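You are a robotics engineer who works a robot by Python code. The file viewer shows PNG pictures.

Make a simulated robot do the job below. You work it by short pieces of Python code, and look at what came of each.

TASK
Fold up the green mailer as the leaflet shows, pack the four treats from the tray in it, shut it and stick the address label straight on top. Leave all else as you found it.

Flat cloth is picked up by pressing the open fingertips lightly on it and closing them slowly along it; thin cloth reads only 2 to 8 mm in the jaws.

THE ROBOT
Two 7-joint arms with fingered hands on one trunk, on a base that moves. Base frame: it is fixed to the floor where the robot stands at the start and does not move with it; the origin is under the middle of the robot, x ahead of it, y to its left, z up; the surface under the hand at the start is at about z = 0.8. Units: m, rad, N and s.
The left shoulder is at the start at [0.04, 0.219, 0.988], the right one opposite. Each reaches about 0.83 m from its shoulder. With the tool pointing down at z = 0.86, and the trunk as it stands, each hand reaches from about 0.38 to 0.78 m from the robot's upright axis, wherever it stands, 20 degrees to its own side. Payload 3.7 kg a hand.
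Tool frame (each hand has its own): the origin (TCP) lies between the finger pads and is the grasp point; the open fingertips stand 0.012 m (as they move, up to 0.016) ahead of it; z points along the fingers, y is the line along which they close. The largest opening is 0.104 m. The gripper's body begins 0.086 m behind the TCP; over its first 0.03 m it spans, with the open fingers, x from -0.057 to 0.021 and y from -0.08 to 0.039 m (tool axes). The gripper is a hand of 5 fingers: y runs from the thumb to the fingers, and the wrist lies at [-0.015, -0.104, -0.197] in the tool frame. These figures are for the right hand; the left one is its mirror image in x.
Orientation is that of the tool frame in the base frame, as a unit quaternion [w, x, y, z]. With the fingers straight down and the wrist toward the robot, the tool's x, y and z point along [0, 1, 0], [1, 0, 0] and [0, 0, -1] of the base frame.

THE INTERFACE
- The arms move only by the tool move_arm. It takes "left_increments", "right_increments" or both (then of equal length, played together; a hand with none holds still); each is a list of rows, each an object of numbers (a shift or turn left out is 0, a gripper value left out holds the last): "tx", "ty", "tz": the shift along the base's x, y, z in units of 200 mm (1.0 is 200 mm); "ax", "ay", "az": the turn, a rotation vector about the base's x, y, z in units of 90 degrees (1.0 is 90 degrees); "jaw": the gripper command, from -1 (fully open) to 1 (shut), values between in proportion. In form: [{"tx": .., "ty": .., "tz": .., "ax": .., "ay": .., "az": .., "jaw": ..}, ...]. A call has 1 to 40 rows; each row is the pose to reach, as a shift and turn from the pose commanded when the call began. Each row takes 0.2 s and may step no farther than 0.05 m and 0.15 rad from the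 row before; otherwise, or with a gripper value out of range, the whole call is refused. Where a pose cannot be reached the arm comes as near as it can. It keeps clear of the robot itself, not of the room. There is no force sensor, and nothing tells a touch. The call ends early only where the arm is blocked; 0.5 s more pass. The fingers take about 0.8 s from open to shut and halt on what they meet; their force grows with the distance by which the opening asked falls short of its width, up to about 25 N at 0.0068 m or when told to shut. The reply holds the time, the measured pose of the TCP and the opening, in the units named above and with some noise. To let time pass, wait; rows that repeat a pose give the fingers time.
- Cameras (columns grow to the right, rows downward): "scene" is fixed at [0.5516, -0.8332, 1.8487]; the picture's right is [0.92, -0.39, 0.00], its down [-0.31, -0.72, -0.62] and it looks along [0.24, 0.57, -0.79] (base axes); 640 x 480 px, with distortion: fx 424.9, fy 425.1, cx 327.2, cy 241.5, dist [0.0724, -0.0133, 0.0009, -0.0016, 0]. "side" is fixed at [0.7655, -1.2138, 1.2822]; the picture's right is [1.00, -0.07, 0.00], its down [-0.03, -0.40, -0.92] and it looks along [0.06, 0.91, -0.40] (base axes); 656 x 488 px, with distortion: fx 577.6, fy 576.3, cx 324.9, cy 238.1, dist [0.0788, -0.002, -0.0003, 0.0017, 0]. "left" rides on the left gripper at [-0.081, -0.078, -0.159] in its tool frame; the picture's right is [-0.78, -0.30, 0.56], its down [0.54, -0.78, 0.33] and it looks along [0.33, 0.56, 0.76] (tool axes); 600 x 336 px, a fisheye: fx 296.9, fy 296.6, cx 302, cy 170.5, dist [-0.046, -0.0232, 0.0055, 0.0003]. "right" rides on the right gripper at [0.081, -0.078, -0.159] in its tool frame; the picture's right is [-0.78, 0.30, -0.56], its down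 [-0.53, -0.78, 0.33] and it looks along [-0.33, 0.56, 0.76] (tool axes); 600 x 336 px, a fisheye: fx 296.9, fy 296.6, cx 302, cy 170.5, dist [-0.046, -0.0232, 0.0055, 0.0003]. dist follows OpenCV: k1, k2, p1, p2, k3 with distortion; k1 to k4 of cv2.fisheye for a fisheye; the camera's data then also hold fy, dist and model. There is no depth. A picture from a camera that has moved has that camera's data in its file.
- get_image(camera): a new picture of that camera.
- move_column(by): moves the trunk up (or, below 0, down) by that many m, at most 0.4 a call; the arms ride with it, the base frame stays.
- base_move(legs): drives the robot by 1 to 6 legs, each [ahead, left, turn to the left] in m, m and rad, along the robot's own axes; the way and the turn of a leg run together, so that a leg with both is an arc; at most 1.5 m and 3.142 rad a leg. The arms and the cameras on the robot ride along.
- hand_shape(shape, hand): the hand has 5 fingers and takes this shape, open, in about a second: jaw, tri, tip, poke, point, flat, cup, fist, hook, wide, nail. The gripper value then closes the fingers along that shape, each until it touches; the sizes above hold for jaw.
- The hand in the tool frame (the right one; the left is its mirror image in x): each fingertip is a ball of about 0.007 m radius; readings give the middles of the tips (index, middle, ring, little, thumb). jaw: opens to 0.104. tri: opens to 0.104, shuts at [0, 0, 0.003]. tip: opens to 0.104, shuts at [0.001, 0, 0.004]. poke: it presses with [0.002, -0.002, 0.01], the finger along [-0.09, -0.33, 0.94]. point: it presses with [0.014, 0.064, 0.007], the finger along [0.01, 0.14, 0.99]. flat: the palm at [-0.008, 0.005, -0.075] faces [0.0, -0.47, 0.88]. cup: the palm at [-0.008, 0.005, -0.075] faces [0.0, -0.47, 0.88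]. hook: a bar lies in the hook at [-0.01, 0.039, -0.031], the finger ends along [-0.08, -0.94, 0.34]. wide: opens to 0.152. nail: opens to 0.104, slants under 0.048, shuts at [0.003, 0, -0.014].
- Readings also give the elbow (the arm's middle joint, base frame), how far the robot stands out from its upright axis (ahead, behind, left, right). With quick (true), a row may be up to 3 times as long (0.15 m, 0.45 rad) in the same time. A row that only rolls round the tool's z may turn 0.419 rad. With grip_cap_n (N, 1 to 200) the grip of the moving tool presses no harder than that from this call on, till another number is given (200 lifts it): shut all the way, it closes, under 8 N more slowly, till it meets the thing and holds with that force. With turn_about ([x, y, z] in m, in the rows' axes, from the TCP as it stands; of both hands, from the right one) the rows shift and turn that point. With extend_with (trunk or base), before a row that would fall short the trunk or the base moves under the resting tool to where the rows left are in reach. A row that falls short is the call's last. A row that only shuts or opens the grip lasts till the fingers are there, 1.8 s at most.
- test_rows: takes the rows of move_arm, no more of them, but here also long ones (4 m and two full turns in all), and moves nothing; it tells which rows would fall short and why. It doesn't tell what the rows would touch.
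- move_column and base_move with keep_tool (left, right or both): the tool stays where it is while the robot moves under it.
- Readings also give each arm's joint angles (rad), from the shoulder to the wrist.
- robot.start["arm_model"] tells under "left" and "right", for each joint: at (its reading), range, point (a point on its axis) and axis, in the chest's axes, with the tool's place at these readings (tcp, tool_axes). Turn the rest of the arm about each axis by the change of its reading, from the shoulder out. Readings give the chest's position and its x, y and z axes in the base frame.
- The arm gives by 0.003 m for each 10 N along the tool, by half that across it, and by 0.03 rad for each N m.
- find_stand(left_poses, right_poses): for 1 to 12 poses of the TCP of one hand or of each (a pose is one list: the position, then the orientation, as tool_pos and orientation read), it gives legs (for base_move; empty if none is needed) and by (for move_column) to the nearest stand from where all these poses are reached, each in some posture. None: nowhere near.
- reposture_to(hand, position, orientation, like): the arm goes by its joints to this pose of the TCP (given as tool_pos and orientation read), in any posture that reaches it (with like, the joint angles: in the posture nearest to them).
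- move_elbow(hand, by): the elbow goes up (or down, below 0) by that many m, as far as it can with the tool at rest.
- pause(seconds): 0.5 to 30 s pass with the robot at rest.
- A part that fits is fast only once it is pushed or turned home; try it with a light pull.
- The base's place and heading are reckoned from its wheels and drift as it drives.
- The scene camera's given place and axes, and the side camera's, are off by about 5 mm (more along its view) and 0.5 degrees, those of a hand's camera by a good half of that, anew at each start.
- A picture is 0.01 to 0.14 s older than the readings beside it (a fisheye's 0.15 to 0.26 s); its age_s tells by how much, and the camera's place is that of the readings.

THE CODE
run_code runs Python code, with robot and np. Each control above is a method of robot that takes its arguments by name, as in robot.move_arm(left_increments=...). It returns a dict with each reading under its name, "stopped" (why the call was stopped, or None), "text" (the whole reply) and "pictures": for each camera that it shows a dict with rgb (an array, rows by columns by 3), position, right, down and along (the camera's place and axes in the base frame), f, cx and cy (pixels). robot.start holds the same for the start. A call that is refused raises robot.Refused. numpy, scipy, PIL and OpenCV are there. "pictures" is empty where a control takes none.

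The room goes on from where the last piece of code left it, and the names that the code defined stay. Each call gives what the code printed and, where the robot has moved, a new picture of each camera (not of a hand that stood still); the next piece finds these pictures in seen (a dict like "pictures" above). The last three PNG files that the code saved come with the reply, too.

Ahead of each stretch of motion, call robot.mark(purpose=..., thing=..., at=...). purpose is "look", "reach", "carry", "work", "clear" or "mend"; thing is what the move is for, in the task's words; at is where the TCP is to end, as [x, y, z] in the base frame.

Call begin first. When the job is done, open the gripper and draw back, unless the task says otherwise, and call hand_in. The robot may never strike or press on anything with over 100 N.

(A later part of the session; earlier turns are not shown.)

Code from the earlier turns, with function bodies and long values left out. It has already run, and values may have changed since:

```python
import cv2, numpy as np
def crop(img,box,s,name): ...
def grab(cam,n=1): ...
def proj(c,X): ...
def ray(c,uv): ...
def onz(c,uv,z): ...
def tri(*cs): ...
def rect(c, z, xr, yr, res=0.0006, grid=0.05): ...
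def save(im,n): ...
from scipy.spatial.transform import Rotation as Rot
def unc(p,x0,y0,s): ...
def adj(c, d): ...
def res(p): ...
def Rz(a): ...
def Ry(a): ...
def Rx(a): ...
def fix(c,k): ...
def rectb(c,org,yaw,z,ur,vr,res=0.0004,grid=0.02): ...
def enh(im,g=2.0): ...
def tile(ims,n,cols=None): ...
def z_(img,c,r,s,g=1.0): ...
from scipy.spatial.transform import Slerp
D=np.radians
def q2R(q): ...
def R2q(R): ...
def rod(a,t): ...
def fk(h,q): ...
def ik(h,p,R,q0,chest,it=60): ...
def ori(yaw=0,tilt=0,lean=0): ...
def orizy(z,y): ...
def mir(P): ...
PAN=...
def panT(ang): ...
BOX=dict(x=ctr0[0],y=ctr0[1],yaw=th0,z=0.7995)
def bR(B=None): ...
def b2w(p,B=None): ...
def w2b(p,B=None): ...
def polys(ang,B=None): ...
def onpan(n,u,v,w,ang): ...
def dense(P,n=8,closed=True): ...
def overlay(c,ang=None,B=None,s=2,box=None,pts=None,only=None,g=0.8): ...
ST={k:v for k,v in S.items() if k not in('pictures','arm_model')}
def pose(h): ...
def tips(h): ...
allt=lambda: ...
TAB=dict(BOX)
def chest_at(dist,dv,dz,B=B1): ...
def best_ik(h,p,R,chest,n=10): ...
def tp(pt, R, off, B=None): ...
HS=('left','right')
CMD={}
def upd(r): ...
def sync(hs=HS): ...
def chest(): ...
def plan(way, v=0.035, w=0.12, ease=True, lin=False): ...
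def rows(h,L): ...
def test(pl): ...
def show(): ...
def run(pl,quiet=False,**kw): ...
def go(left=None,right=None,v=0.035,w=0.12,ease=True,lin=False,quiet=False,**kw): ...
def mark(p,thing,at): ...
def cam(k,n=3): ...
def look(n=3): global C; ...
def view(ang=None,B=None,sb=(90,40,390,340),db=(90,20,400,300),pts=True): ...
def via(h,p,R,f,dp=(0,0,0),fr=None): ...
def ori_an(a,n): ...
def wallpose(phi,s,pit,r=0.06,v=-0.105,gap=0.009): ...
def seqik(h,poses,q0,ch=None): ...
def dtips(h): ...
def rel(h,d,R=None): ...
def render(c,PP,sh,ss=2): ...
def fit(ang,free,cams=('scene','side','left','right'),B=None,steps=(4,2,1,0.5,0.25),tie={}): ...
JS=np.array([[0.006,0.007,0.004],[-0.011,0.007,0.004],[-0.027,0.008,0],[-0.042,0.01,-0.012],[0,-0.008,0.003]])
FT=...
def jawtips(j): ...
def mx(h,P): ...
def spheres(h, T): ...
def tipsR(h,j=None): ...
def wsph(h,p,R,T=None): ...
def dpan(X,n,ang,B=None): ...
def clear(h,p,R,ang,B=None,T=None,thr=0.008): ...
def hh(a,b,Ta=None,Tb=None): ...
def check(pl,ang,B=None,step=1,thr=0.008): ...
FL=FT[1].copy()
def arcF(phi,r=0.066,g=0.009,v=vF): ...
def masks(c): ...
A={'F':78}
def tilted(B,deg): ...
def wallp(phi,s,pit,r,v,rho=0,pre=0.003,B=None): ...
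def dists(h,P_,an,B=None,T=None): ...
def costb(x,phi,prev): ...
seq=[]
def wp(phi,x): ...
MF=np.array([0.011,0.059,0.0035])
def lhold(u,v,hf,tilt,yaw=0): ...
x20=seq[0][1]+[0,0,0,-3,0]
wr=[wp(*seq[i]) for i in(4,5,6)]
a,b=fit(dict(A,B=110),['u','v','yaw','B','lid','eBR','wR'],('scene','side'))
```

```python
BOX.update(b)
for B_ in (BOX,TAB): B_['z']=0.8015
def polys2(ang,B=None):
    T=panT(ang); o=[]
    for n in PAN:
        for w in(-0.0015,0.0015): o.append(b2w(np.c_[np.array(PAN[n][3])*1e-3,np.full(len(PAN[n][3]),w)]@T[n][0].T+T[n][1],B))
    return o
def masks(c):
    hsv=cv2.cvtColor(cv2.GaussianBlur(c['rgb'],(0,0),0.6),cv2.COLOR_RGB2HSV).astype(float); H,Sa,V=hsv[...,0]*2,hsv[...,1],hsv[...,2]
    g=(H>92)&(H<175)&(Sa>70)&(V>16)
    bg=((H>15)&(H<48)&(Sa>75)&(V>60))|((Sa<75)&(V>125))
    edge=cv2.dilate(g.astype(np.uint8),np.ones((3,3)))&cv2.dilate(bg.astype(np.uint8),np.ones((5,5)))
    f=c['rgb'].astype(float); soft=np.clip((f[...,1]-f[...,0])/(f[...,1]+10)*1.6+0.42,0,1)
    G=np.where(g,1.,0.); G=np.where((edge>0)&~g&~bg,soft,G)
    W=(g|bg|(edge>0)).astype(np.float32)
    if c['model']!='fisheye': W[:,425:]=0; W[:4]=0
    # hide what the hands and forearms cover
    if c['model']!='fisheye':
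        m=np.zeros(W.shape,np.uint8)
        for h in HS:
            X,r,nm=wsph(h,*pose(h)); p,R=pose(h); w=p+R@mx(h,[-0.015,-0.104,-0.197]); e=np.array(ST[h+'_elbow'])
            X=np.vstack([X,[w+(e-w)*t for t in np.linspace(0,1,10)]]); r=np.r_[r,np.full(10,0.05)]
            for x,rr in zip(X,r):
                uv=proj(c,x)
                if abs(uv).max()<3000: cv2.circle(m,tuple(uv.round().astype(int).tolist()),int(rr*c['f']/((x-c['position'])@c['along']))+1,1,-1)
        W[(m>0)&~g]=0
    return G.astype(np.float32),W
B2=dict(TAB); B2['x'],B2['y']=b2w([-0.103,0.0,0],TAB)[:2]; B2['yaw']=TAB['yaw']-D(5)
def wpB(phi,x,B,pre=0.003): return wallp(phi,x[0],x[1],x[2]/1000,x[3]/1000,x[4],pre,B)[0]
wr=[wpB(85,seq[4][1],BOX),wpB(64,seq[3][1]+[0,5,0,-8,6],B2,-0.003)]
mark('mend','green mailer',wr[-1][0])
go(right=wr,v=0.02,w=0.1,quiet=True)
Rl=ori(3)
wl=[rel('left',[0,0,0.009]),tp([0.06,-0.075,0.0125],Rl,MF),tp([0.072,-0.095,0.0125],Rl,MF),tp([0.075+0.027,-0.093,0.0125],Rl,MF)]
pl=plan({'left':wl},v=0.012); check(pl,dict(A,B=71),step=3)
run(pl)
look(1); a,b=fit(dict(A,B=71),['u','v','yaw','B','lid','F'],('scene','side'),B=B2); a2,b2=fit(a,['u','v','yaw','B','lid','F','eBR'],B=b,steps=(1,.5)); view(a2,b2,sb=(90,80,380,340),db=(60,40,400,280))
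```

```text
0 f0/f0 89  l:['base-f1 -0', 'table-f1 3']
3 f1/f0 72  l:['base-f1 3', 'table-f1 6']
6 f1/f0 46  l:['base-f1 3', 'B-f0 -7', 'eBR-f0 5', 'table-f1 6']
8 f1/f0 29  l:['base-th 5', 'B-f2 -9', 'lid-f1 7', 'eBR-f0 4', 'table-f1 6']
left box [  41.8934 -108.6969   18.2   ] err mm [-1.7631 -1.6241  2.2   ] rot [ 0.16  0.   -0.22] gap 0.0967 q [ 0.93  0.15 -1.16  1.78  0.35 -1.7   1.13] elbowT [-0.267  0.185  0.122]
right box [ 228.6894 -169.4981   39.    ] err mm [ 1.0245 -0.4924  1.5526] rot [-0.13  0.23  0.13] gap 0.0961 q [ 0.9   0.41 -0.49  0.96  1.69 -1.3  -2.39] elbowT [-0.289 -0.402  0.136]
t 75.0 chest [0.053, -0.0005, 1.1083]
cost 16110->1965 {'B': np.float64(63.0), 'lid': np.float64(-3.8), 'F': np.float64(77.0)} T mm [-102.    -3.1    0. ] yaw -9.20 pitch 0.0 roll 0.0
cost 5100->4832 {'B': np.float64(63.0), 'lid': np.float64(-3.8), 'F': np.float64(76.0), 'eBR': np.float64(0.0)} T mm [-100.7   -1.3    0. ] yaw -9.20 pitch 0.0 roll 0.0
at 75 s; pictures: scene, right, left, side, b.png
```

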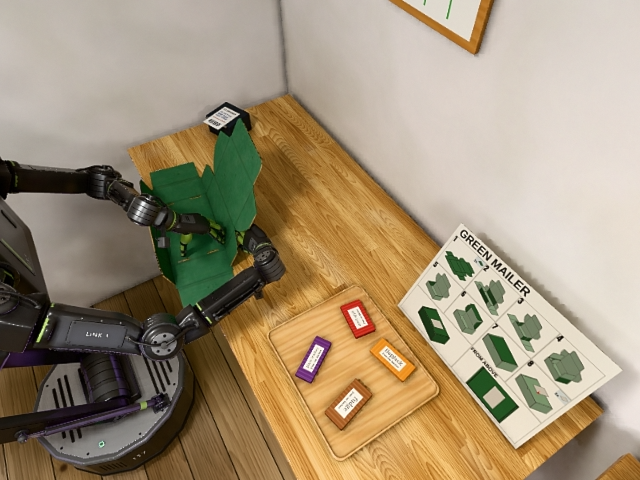

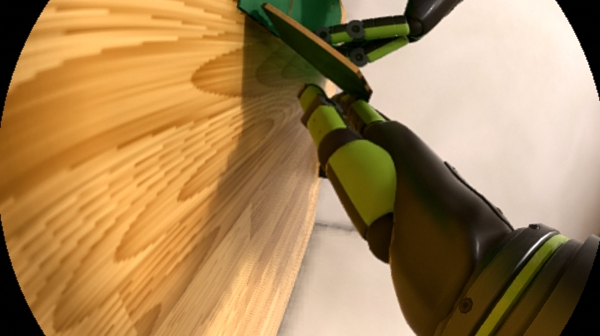

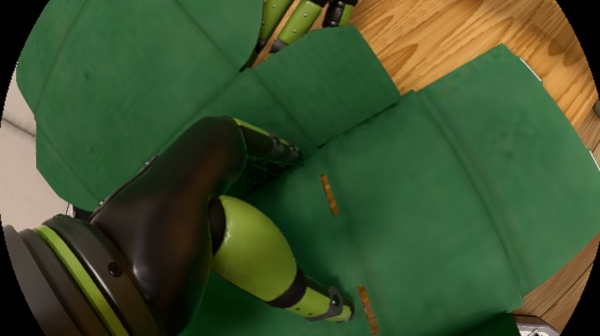

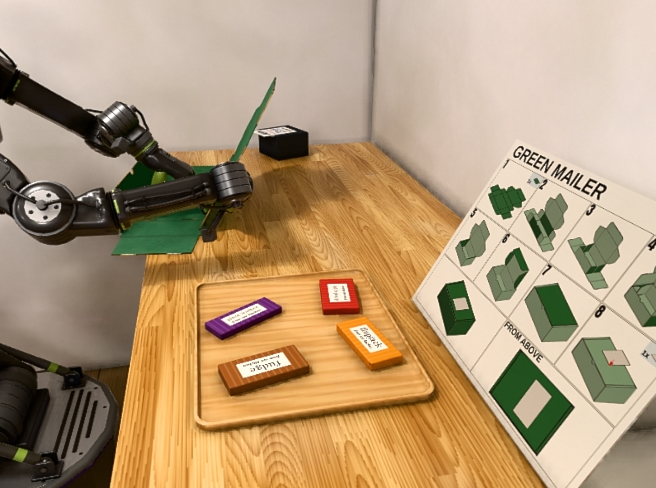

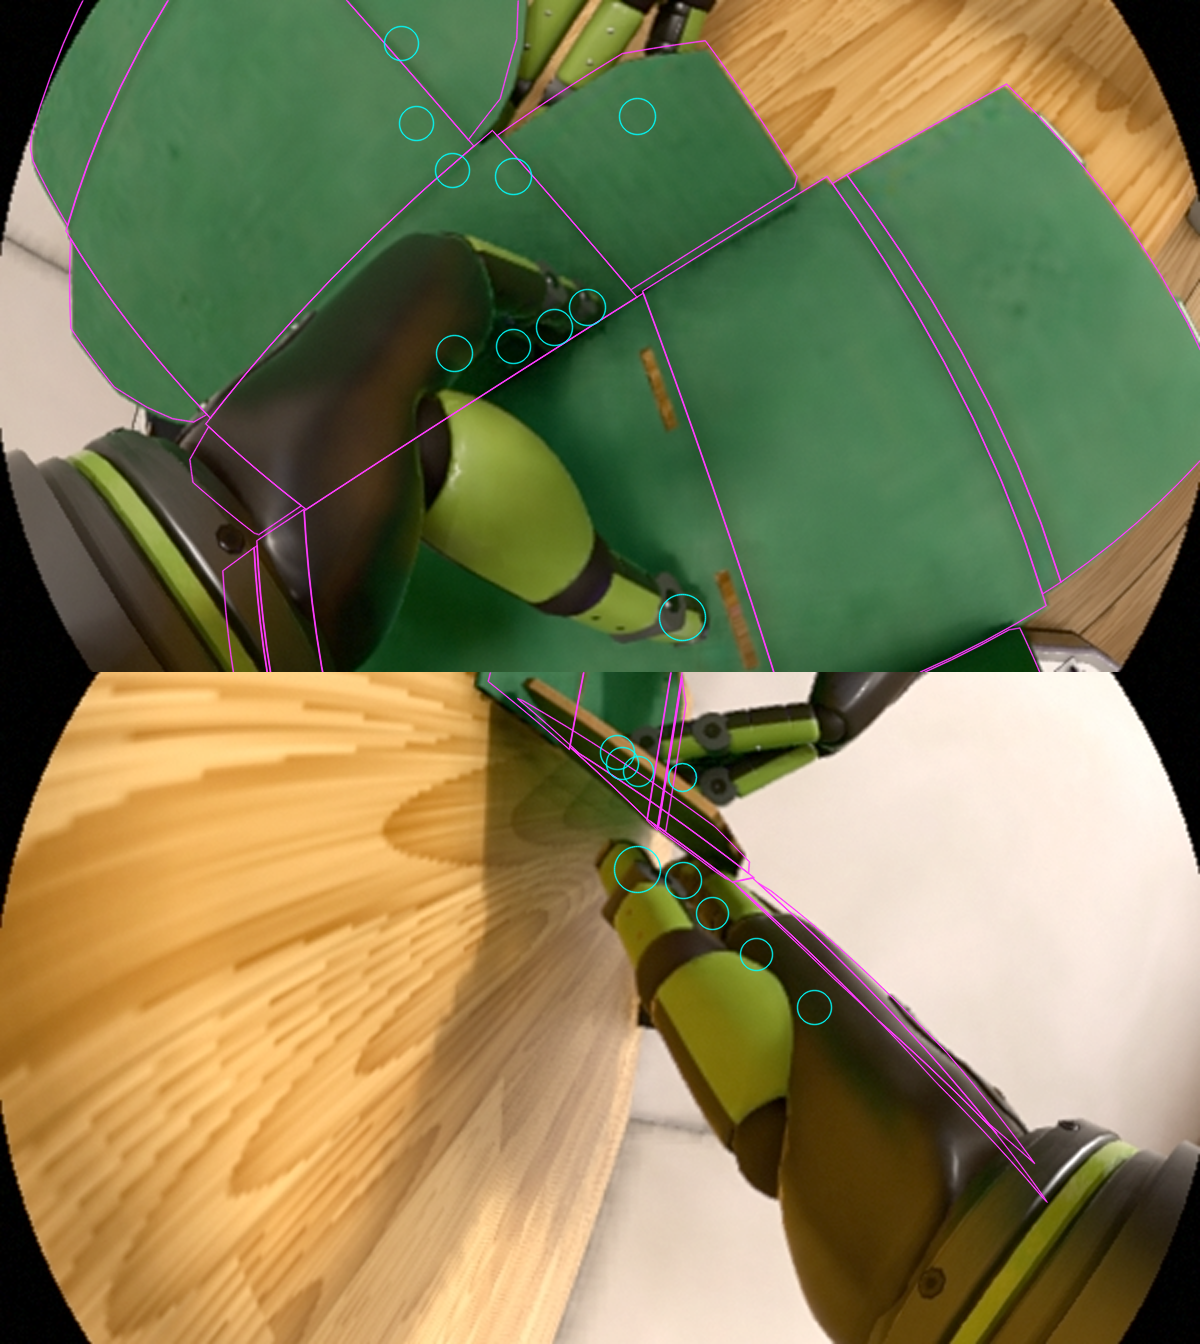

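```python
BOX.update(b2); A={'F':76,'B':63,'lid':-3}
hold=tp([-0.028,-0.098,0.0055],ori(0,2),[0,0,0])
for ph in(115,120,125,130): print(ph,clear('left',*hold,dict(A,B=ph,lid=0),T=JS))
wl=[tp([0.01,-0.102,0.019],ori(1,0),[0,0,0])+(-0.6,),tp([-0.024,-0.098,0.021],ori(0,2),[0,0,0])+(0.6,),tp([-0.028,-0.098,0.019],ori(0,2),[0,0,0])+(1,)]
pl=plan({'left':wl},v=0.02); check(pl,A,step=2)
mark('reach','green mailer',hold[0])
run(pl,quiet=True)
go(left=[tp([-0.028,-0.098,0.016],ori(0,2),[0,0,0]),hold],v=0.005); dtips('left')
look(1); view(A,sb=(90,80,380,340),db=(60,40,400,280))
```

```text
115 ['base-f0 -7', 'table-f0 -4']
120 ['base-f0 -7', 'table-f0 -4']
125 ['base-f0 -7', 'lid-palm 7', 'table-f0 -4']
130 ['base-f0 -7', 'lid-palm -4', 'tuck-wrist -13', 'wR-palm 5', 'table-f0 -4']
0 f1/f0 40  l:['base-f1 5']
2 f1/f0 80  l:[]
4 f1/f0 103  l:['base-f0 6']
left box [ -29.5617 -100.2117   14.9   ] err mm [-1.5617 -2.2117  9.4   ] rot [-0.39  0.13 -0.15] gap 0.0 q [ 0.87  0.25 -1.21  2.01  0.31 -1.73  1.17] elbowT [-0.285  0.213  0.111]
right box [ 207.0494 -167.9759   37.9   ] err mm [-0.1698 -0.4982  0.4526] rot [-0.13  0.23  0.13] gap 0.0961 q [ 0.9   0.4  -0.49  0.96  1.69 -1.3  -2.39] elbowT [-0.283 -0.402  0.135]
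t 78.1 chest [0.0504, -0.0005, 1.1075]
left tip shifts mm
 [[0.8, -53.8, 1.6], [0.6, -54.9, -0.6], [-1.1, -54.5, 1.6], [-0.2, -48.7, 6.7], [1.7, 45.3, 2.3]] 
 tips box mm [[-25.2, -105.5, 10.4], [-25.4, -89.1, 11.2], [-24.5, -73.1, 14.0], [-20.9, -57.5, 27.8], [-44.1, -98.9, 10.4]]
at 78 s; pictures: scene, left, side, b.png
```

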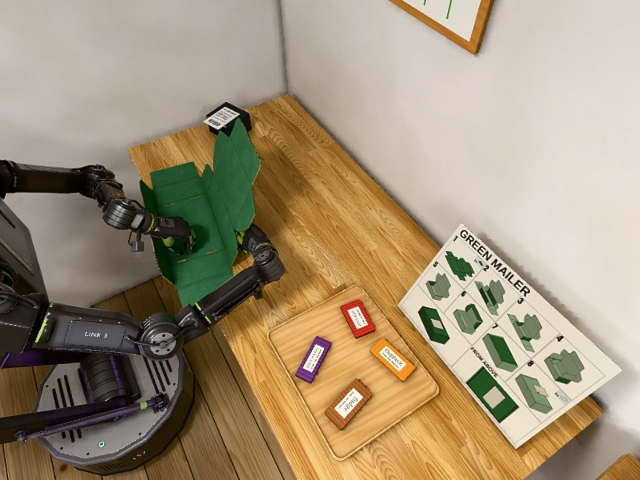

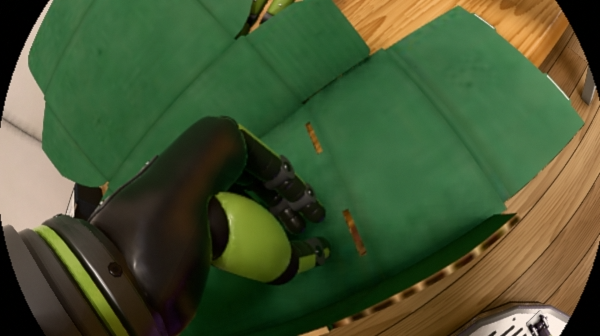

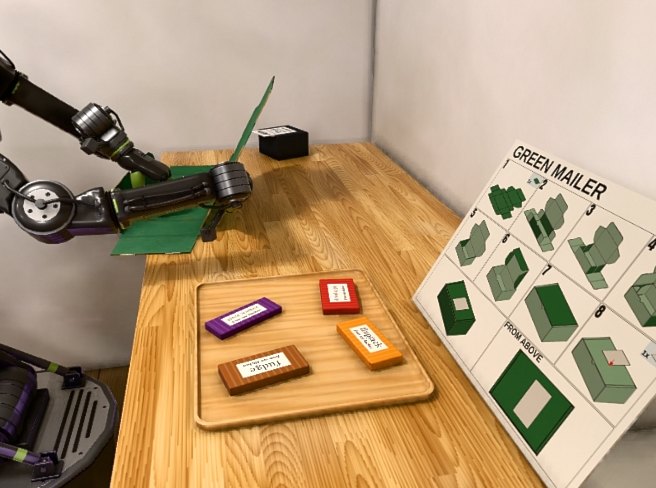

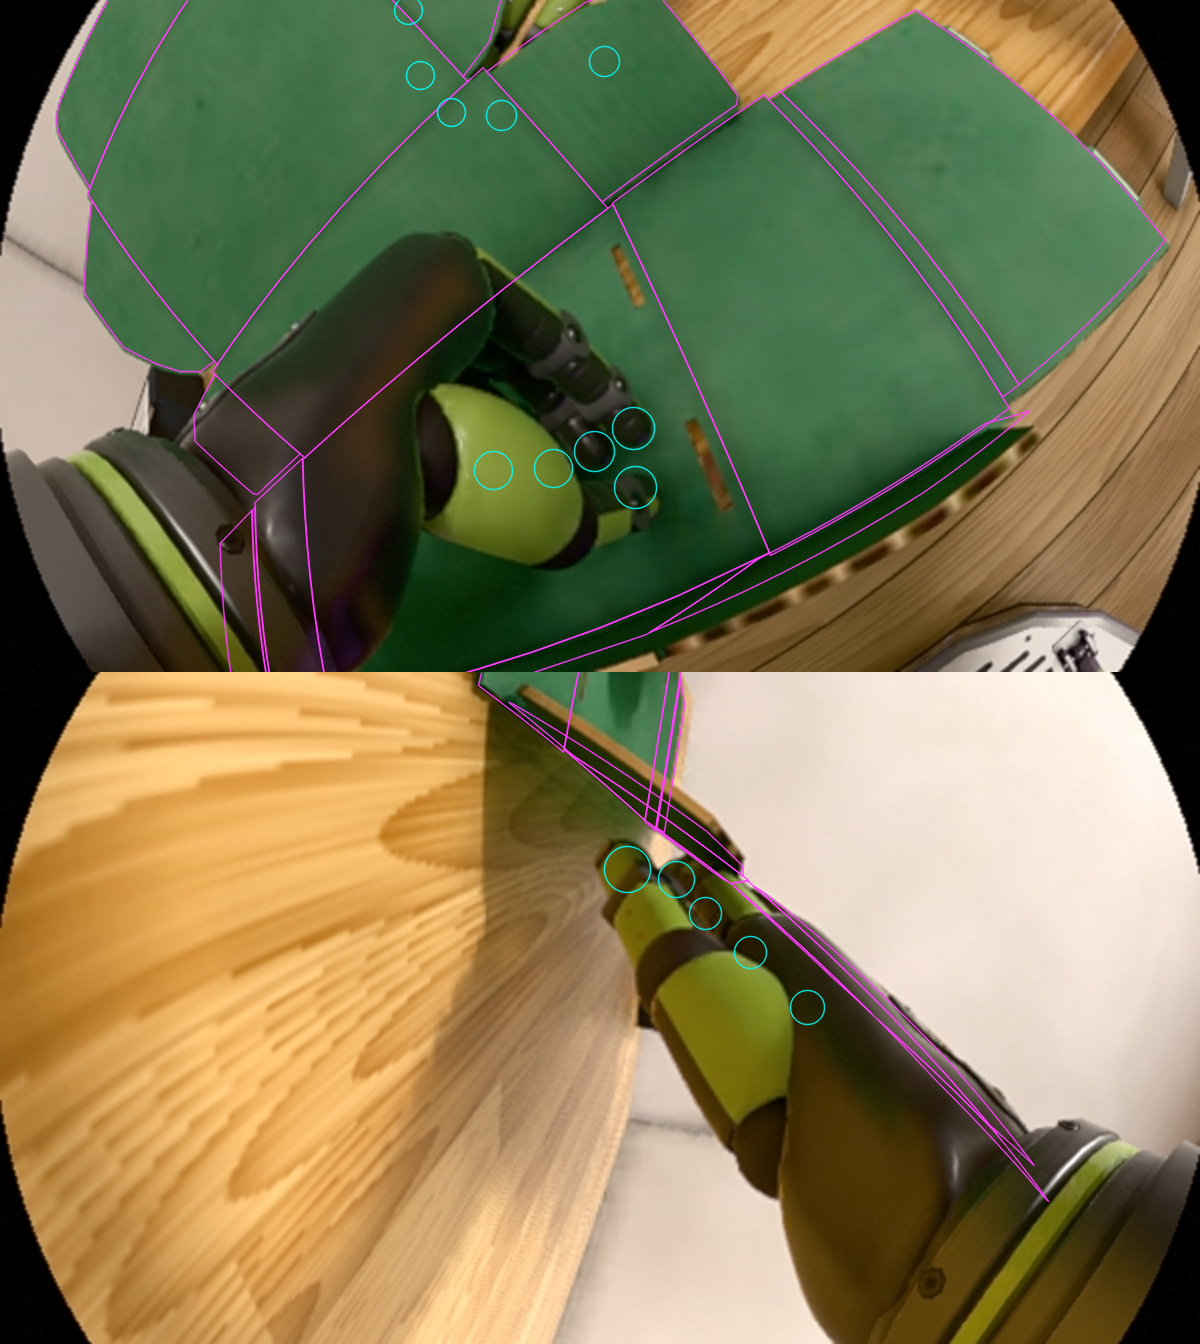

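```python
def fit(ang,free,cams=('scene','side','left','right'),B=None,steps=(4,2,1,0.5),tie={}):
    B=dict(B or BOX); ang=dict(ang); M={k:masks(C[k]) for k in cams}
    wt={'scene':4.,'side':3.,'left':0.35,'right':0.35}
    def st(x):
        b=dict(B);a=dict(ang);du=np.zeros(3)
        for n,d in zip(free,x):
            if n in 'uvw' and len(n)==1: du['uvw'.index(n)]=d*1e-3
            elif n in('yaw','pitch','roll'): b[n]=B.get(n,0)+D(d)*0.3
            else: a[n]=ang.get(n,0)+d
        for n,m in tie.items(): a[n]=a[m]
        b['x'],b['y'],b['z']=np.array([B['x'],B['y'],B['z']])+Rz(B['yaw'])@du
        return a,b
    def cost(x):
        a,b=st(x); P2=polys2(a,b); PP=[dense(p,3) for p in P2]
        return sum(wt[k]*(abs(render(C[k],PP,M[k][0].shape)-M[k][0])*M[k][1]).sum() for k in cams)
    x=np.zeros(len(free)); c0=cost(x); cb=c0
    for s in steps:
        for it in range(8):
            imp=False
            for i in range(len(x)):
                for sg in(1,-1):
                    mv=False
                    while True:
                        y=x.copy();y[i]+=sg*s;cy=cost(y)
                        if cy<cb-0.5: x,cb,imp,mv=y,cy,True,True
                        else: break
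                    if mv: break
            if not imp: break
    a,b=st(x); print('cost %.0f->%.0f'%(c0,cb),{n:round(float(a[n]),1) for n in free if n in a},'T mm',(w2b([b['x'],b['y'],b['z']],TAB)*1000).round(1),'yaw %.2f pitch %.1f roll %.1f'%tuple(np.degrees([b['yaw']-TAB['yaw'],b.get('pitch',0),b.get('roll',0)])))
    return a,b
look(3)
for cs in(('scene',),('side',),('left',)): a,b=fit(A,['u','v','yaw','F','B','lid'],cs,steps=(2,1,.5))
tile([overlay(C['scene'],A,s=6,box=(130,160,260,320)),overlay(C['side'],A,s=6,box=(100,120,230,280))],'a.png')
```

```text
cost 1924->1445 {'F': 77.5, 'B': 63.0, 'lid': -2.0} T mm [-103.2   -3.9    0. ] yaw -9.20 pitch 0.0 roll 0.0
cost 944->437 {'F': 66.5, 'B': 63.0, 'lid': -2.5} T mm [-101.2   -1.2    0. ] yaw -10.10 pitch 0.0 roll 0.0
cost 1049->468 {'F': 76.5, 'B': 62.0, 'lid': -2.5} T mm [-103.1   -0.4    0. ] yaw -9.20 pitch 0.0 roll 0.0
at 78 s; pictures: a.png
```

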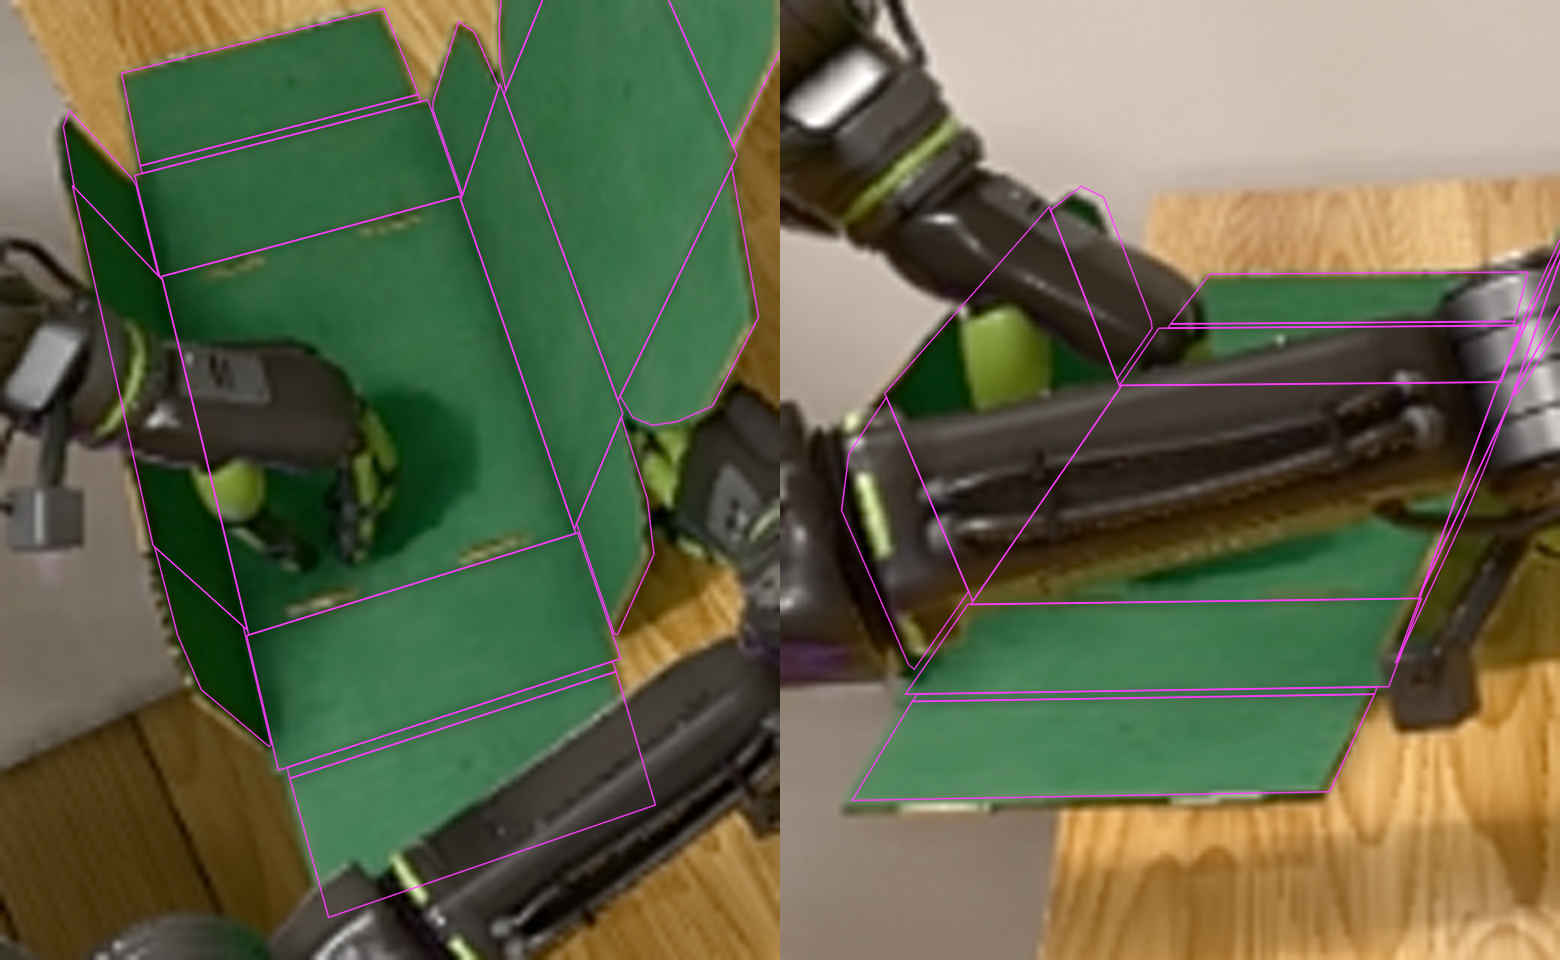

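```python
a,b=fit(A,['u','v','yaw'],steps=(2,1,.5)); BOX.update(b)
T0={h:np.array(ST[h+'_fingertips']) for h in HS}
prm=[(70,[-7,14,76,-92,2]),(85,[-11,14,73,-76,6]),(100,[-14,14,72,-66,16]),(115,[-21,14,71,-64,30]),(128,[-27,14,71,-64,43])]
wr=[wpB(p,x,BOX) for p,x in prm]
for (p,x),w in zip(prm,wr): print(p,clear('right',*w,dict(A,B=p,lid=0),T=FT,thr=0.012),hh(CMD['left'],w,JS,FT))
seqik('right',[(str(p[0]),w) for p,w in zip(prm,wr)],ST['right_joint angles'])
mark('work','back wall of the green mailer',wr[-1][0])
go(right=wr,v=0.012,w=0.08); dtips('left'); dtips('right')
look(1); a,b=fit(dict(A,B=120,lid=0),['u','v','yaw','B','lid'],('scene','side','left')); view(a,b,sb=(60,60,380,340),db=(30,20,400,280))
```

```text
cost 4305->3707 {} T mm [-102.7   -1.     0. ] yaw -9.20 pitch 0.0 roll 0.0
70 ['B-f1 -2', 'lid-f2 -1', 'eBR-f1 -1', 'wR-f2 -3'] f1/f0 87
85 ['B-f1 -2', 'lid-f1 -1', 'eBR-palm -0', 'wR-f1 -0'] f1/f0 69
100 ['B-f0 -2', 'lid-f1 3', 'eBR-th -1', 'wR-f1 4'] f1/f0 54
115 ['B-f0 -2', 'lid-f1 9', 'eBR-th -1'] f1/f0 40
128 ['B-f0 -2', 'lid-f1 11', 'eBR-th -0'] f1/f0 26
70       [ 0.69  0.47 -0.42  1.26  1.69 -1.11 -2.39] err 0.000 elb [-0.33 -0.42  0.1 ] wr [-0.05 -0.37  0.14]
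85       [ 0.64  0.46 -0.41  1.38  1.67 -1.06 -2.51] err 0.000 elb [-0.34 -0.42  0.09] wr [-0.06 -0.35  0.15]
100      [ 0.61  0.48 -0.43  1.5   1.6  -1.01 -2.48] err 0.000 elb [-0.35 -0.43  0.08] wr [-0.08 -0.34  0.16]
115      [ 0.64  0.51 -0.49  1.56  1.54 -1.05 -2.4 ] err 0.000 elb [-0.35 -0.43  0.09] wr [-0.09 -0.33  0.18]
128      [ 0.68  0.55 -0.54  1.65  1.43 -1.08 -2.26] err 0.000 elb [-0.34 -0.44  0.1 ] wr [-0.1  -0.31  0.2 ]
left box [ -25.5547 -100.6826   11.1   ] err mm [ 0.4453 -2.6826  5.6   ] rot [-0.14 -0.27 -0.14] gap 0.0 q [ 0.86  0.25 -1.22  2.01  0.29 -1.72  1.17] elbowT [-0.286  0.214  0.109]
right box [ 135.6362 -133.2405   82.7   ] err mm [ 4.1912 -0.8154  1.8235] rot [ 0.17 -0.72 -0.43] gap 0.0961 q [ 0.68  0.56 -0.54  1.66  1.43 -1.07 -2.26] elbowT [-0.338 -0.441  0.103]
t 80.8 chest [0.0518, -0.0002, 1.1067]
left tip shifts mm
 [[0.1, -5.6, -2.0], [1.8, -2.9, -1.6], [-0.2, -0.9, 0.3], [-0.7, -3.1, 0.9], [1.1, 16.7, -4.8]] 
 tips box mm [[-26.9, -105.8, 8.4], [-24.3, -87.8, 8.9], [-21.3, -73.8, 10.0], [-20.0, -58.8, 23.2], [-23.6, -98.3, 12.0]]
right tip shifts mm
 [[-2.3, -0.8, 1.5], [0.0, 0.0, 0.0], [0.4, 0.4, 0.8], [0.0, 0.0, 0.0], [0.3, -0.7, 1.1]] 
 tips box mm [[55.6, -84.4, 52.2], [58.5, -65.4, 65.0], [60.8, -62.4, 88.5], [64.2, -75.7, 120.8], [61.1, -138.1, 46.4]]
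cost 11759->3118 {'B': 124.0, 'lid': 3.5} T mm [-103.9    0.8    0. ] yaw -8.90 pitch 0.0 roll 0.0
at 81 s; pictures: scene, right, left, side, b.png
```

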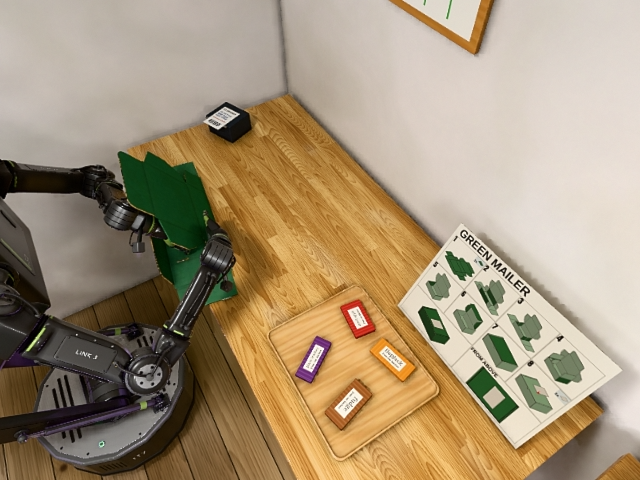

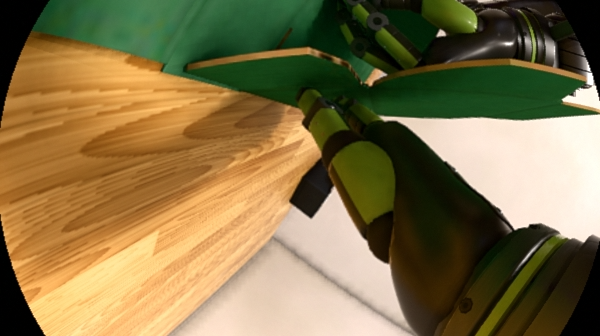

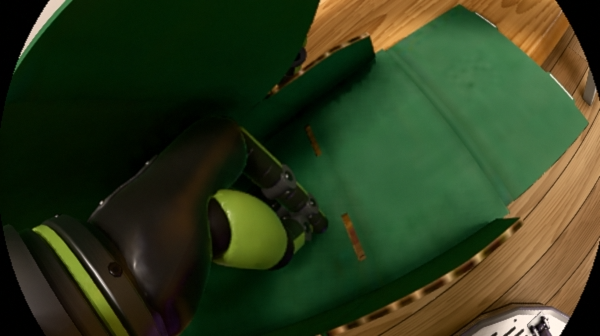

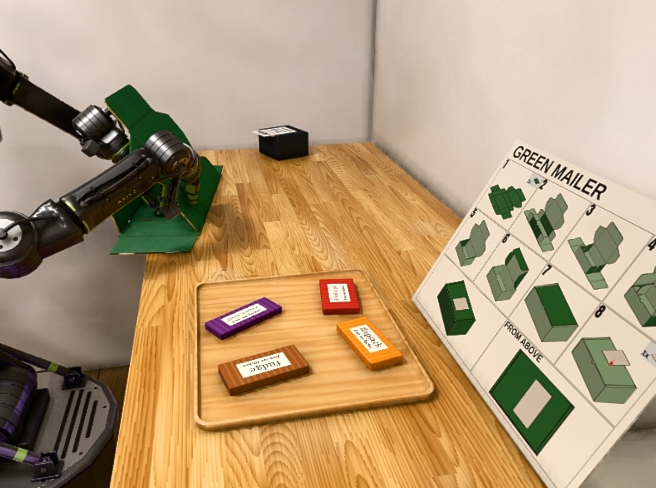

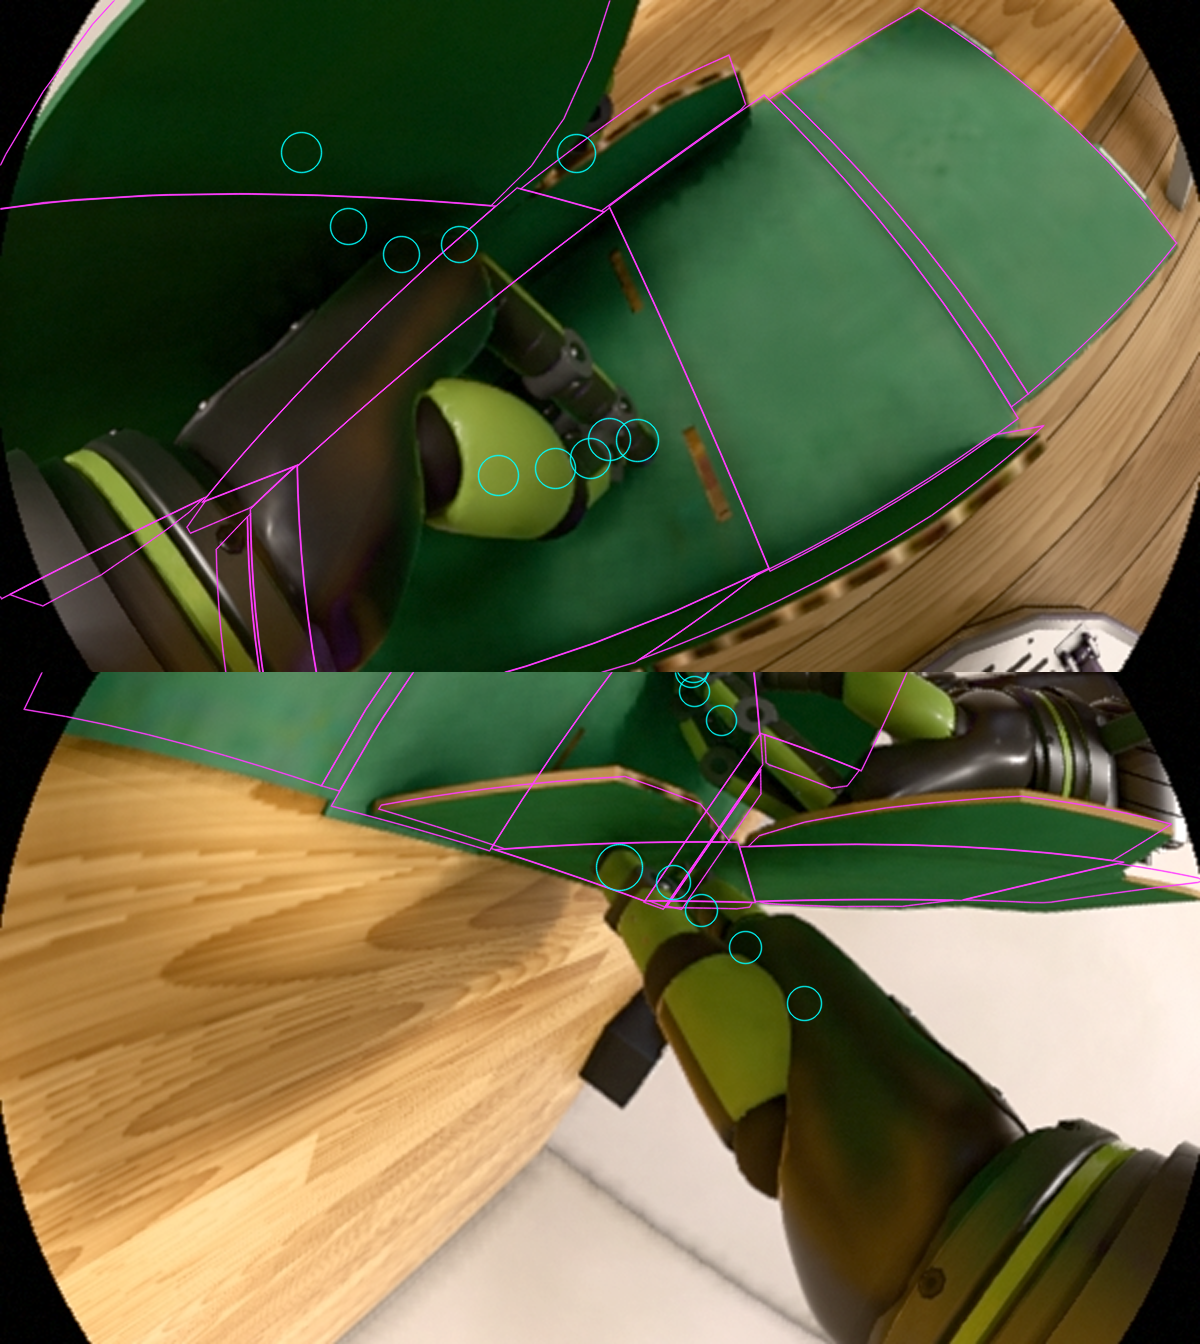

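```python
BOX.update(b)
upd(robot.pause(seconds=3))
def earpose(h,n,ang,yaw,tilt,r=0.056,ht=0.045,pre=0.001,lean=0,T=FT,ref=None,B=None):
    s=1 if n[-1]=='L' else -1; f=1 if n[1]=='B' else -1
    R=ori(yaw,tilt,lean); Rp,t=panT(ang)[n]; nrm=-Rp[:,2]
    ref=mx(h,(T[0]+T[1])/2 if ref is None else ref)
    pt=Rp@np.array([f*(0.081+ht),s*(0.1255+r),0])+t+nrm*0.045
    for i in range(12):
        X,rr,nm=wsph(h,*tp(pt,R,ref,B),T); d=(dpan(X,n,ang,B)-rr); k=d.argmin()
        if d[k]<0.0008-pre: break
        pt=pt-nrm*min(d[k]+pre,0.02)
    Q=(w2b(X[k],B)-t)@Rp
    return tp(pt,R,ref,B),'%s r%.0f h%.0f'%(nm[k],abs(Q[1])*1000-125.5,abs(Q[0])*1000-81)
A={'F':75,'B':80}
for e,yaw,r_ in((0,100,0.05),(25,92,0.054),(50,85,0.058),(75,72,0.058),(100,60,0.058),(130,48,0.058)):
    an=dict(A,eBR=e); P_,c=earpose('right','eBR',an,yaw,0,r_); print(e,c,clear('right',*P_,an,T=FT,thr=0.012))
    seqik('right',[(str(e),P_)],ST['right_joint angles'])
```

```text
0 f0 r57 h45 ['eBR-f0 -1']
0        [ 0.97  0.56 -0.64  1.12  1.48 -1.63 -1.27] err 0.000 elb [-0.29 -0.44  0.16] wr [-0.01 -0.39  0.22]
25 f0 r64 h45 ['eBR-f0 -1']
25       [ 0.8   0.68 -0.55  1.44  1.47 -1.57 -1.01] err 0.000 elb [-0.33 -0.48  0.14] wr [-0.06 -0.4   0.22]
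50 f0 r70 h45 ['eBR-f0 -1']
50       [ 0.66  0.74 -0.48  1.71  1.42 -1.51 -0.77] err 0.000 elb [-0.37 -0.49  0.13] wr [-0.11 -0.38  0.23]
75 f0 r70 h45 ['eBR-f0 -1']
75       [ 0.51  0.71 -0.39  1.98  1.22 -1.48 -0.4 ] err 0.000 elb [-0.39 -0.49  0.1 ] wr [-0.17 -0.34  0.23]
100 f1 r46 h45 ['eBR-f1 -1']
100      [ 0.42  0.55 -0.35  2.15  0.93 -1.59 -0.12] err 0.000 elb [-0.4  -0.45  0.06] wr [-0.21 -0.3   0.23]
130 f1 r47 h45 ['eBR-f1 -1']
130      [ 0.37  0.31 -0.36  2.22  0.58 -1.74  0.03] err 0.000 elb [-0.4  -0.37  0.03] wr [-0.23 -0.24  0.23]
at 84 s; pictures: scene, side
```

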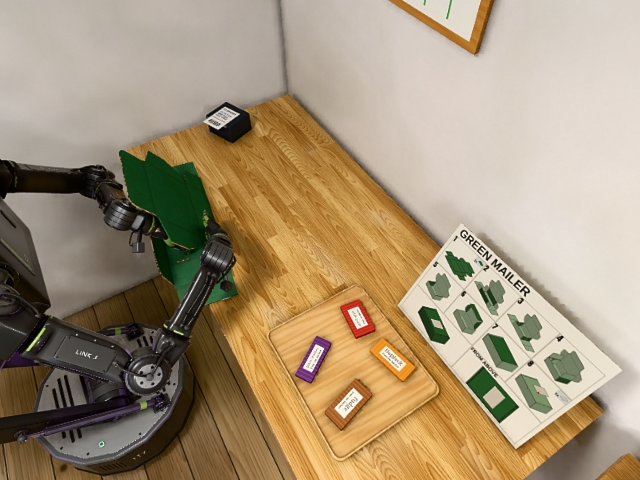

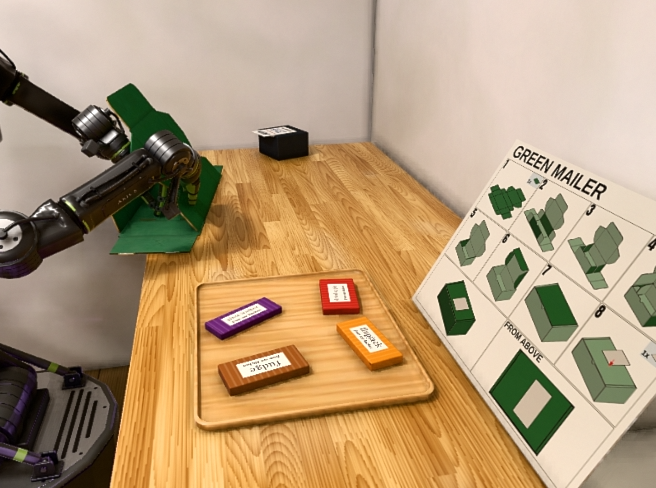

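```python
A={'F':75,'B':80}
e0,_=earpose('right','eBR',dict(A,B=76),100,0,0.048,pre=-0.008)
w1=wpB(100,[-14,14,72,-70,16],BOX); w2=wpB(74,[-7,16,74,-110,8],BOX,-0.004)
pm=tp([0.128,-0.178,0.058],Slerp([0,1],Rot.from_matrix([bR().T@w2[1],bR().T@e0[1]]))(0.6).as_matrix(),FL)
pl=plan({'right':[w1,w2,pm,e0]},v=0.025); check(pl,lambda s:dict(A,B=max(80,124-s*140)),step=1)
mark('reach','back right ear of the green mailer',e0[0])
run(pl,quiet=True)
Rl=ori(0,0)
go(left=[rel('left',[0,0,0.014])+(0.3,),tp([0.0,-0.03,0.024],Rl,[0,0,0])+(0.1,),tp([0.012,0.005,0.02],Rl,[0,0,0])+(0.1,)],v=0.025,quiet=True)
go(left=[tp([0.012,0.005,0.0075],Rl,[0,0,0])],v=0.006); dtips('left')
look(1); a,b=fit(dict(A,lid=0),['u','v','yaw','B','lid','F','eBR'],('scene','side','left')); view(a,b,sb=(60,60,380,340),db=(30,20,400,280))
```

```text
0 f1/f0 33  r:['B-f0 2', 'eBR-th 2']
1 f1/f0 49  r:['B-f0 7', 'eBR-th 6']
2 f1/f0 63  r:[]
3 f1/f0 80  r:[]
4 f1/f0 92  r:[]
5 f0/f0 100  r:['eBR-th 7']
6 f0/f0 108  r:[]
7 f0/f0 115  r:[]
8 f0/f0 120  r:[]
9 f0/f0 123  r:[]
10 f0/f0 121  r:[]
11 f0/f0 119  r:[]
12 f0/f0 117  r:[]
13 f0/f0 113  r:[]
14 f0/f0 111  r:[]
left box [12.329   3.4933 14.3   ] err mm [ 0.329  -1.5067  6.8   ] rot [ 0.16 -0.49  0.05] gap 0.0457 q [ 0.86  0.51 -1.07  1.99  0.47 -1.56  1.  ] elbowT [-0.304  0.292  0.13 ]
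right box [ 135.821  -274.1683   16.1   ] err mm [ 0.3164 -1.168  -0.3618] rot [0.23 0.02 0.05] gap 0.0001 q [ 1.02  0.56 -0.72  1.04  1.53 -1.59 -1.31] elbowT [-0.281 -0.44   0.177]
t 91.3 chest [0.0519, 0.0006, 1.1085]
left tip shifts mm
 [[-1.7, 26.0, -1.6], [-0.3, 25.3, 0.0], [0.1, 25.6, -0.9], [0.4, 24.1, 0.9], [-0.9, -16.7, -0.9]] 
 tips box mm [[42.6, -3.4, 11.4], [41.7, 14.3, 10.8], [42.9, 30.7, 14.6], [45.3, 46.5, 26.7], [-19.0, 3.9, 10.9]]
cost 18158->3544 {'B': 84.5, 'lid': 8.0, 'F': 83.0, 'eBR': 0.0} T mm [-114.3    2.4    0. ] yaw -7.70 pitch 0.0 roll 0.0
at 91 s; pictures: scene, right, left, side, b.png
```

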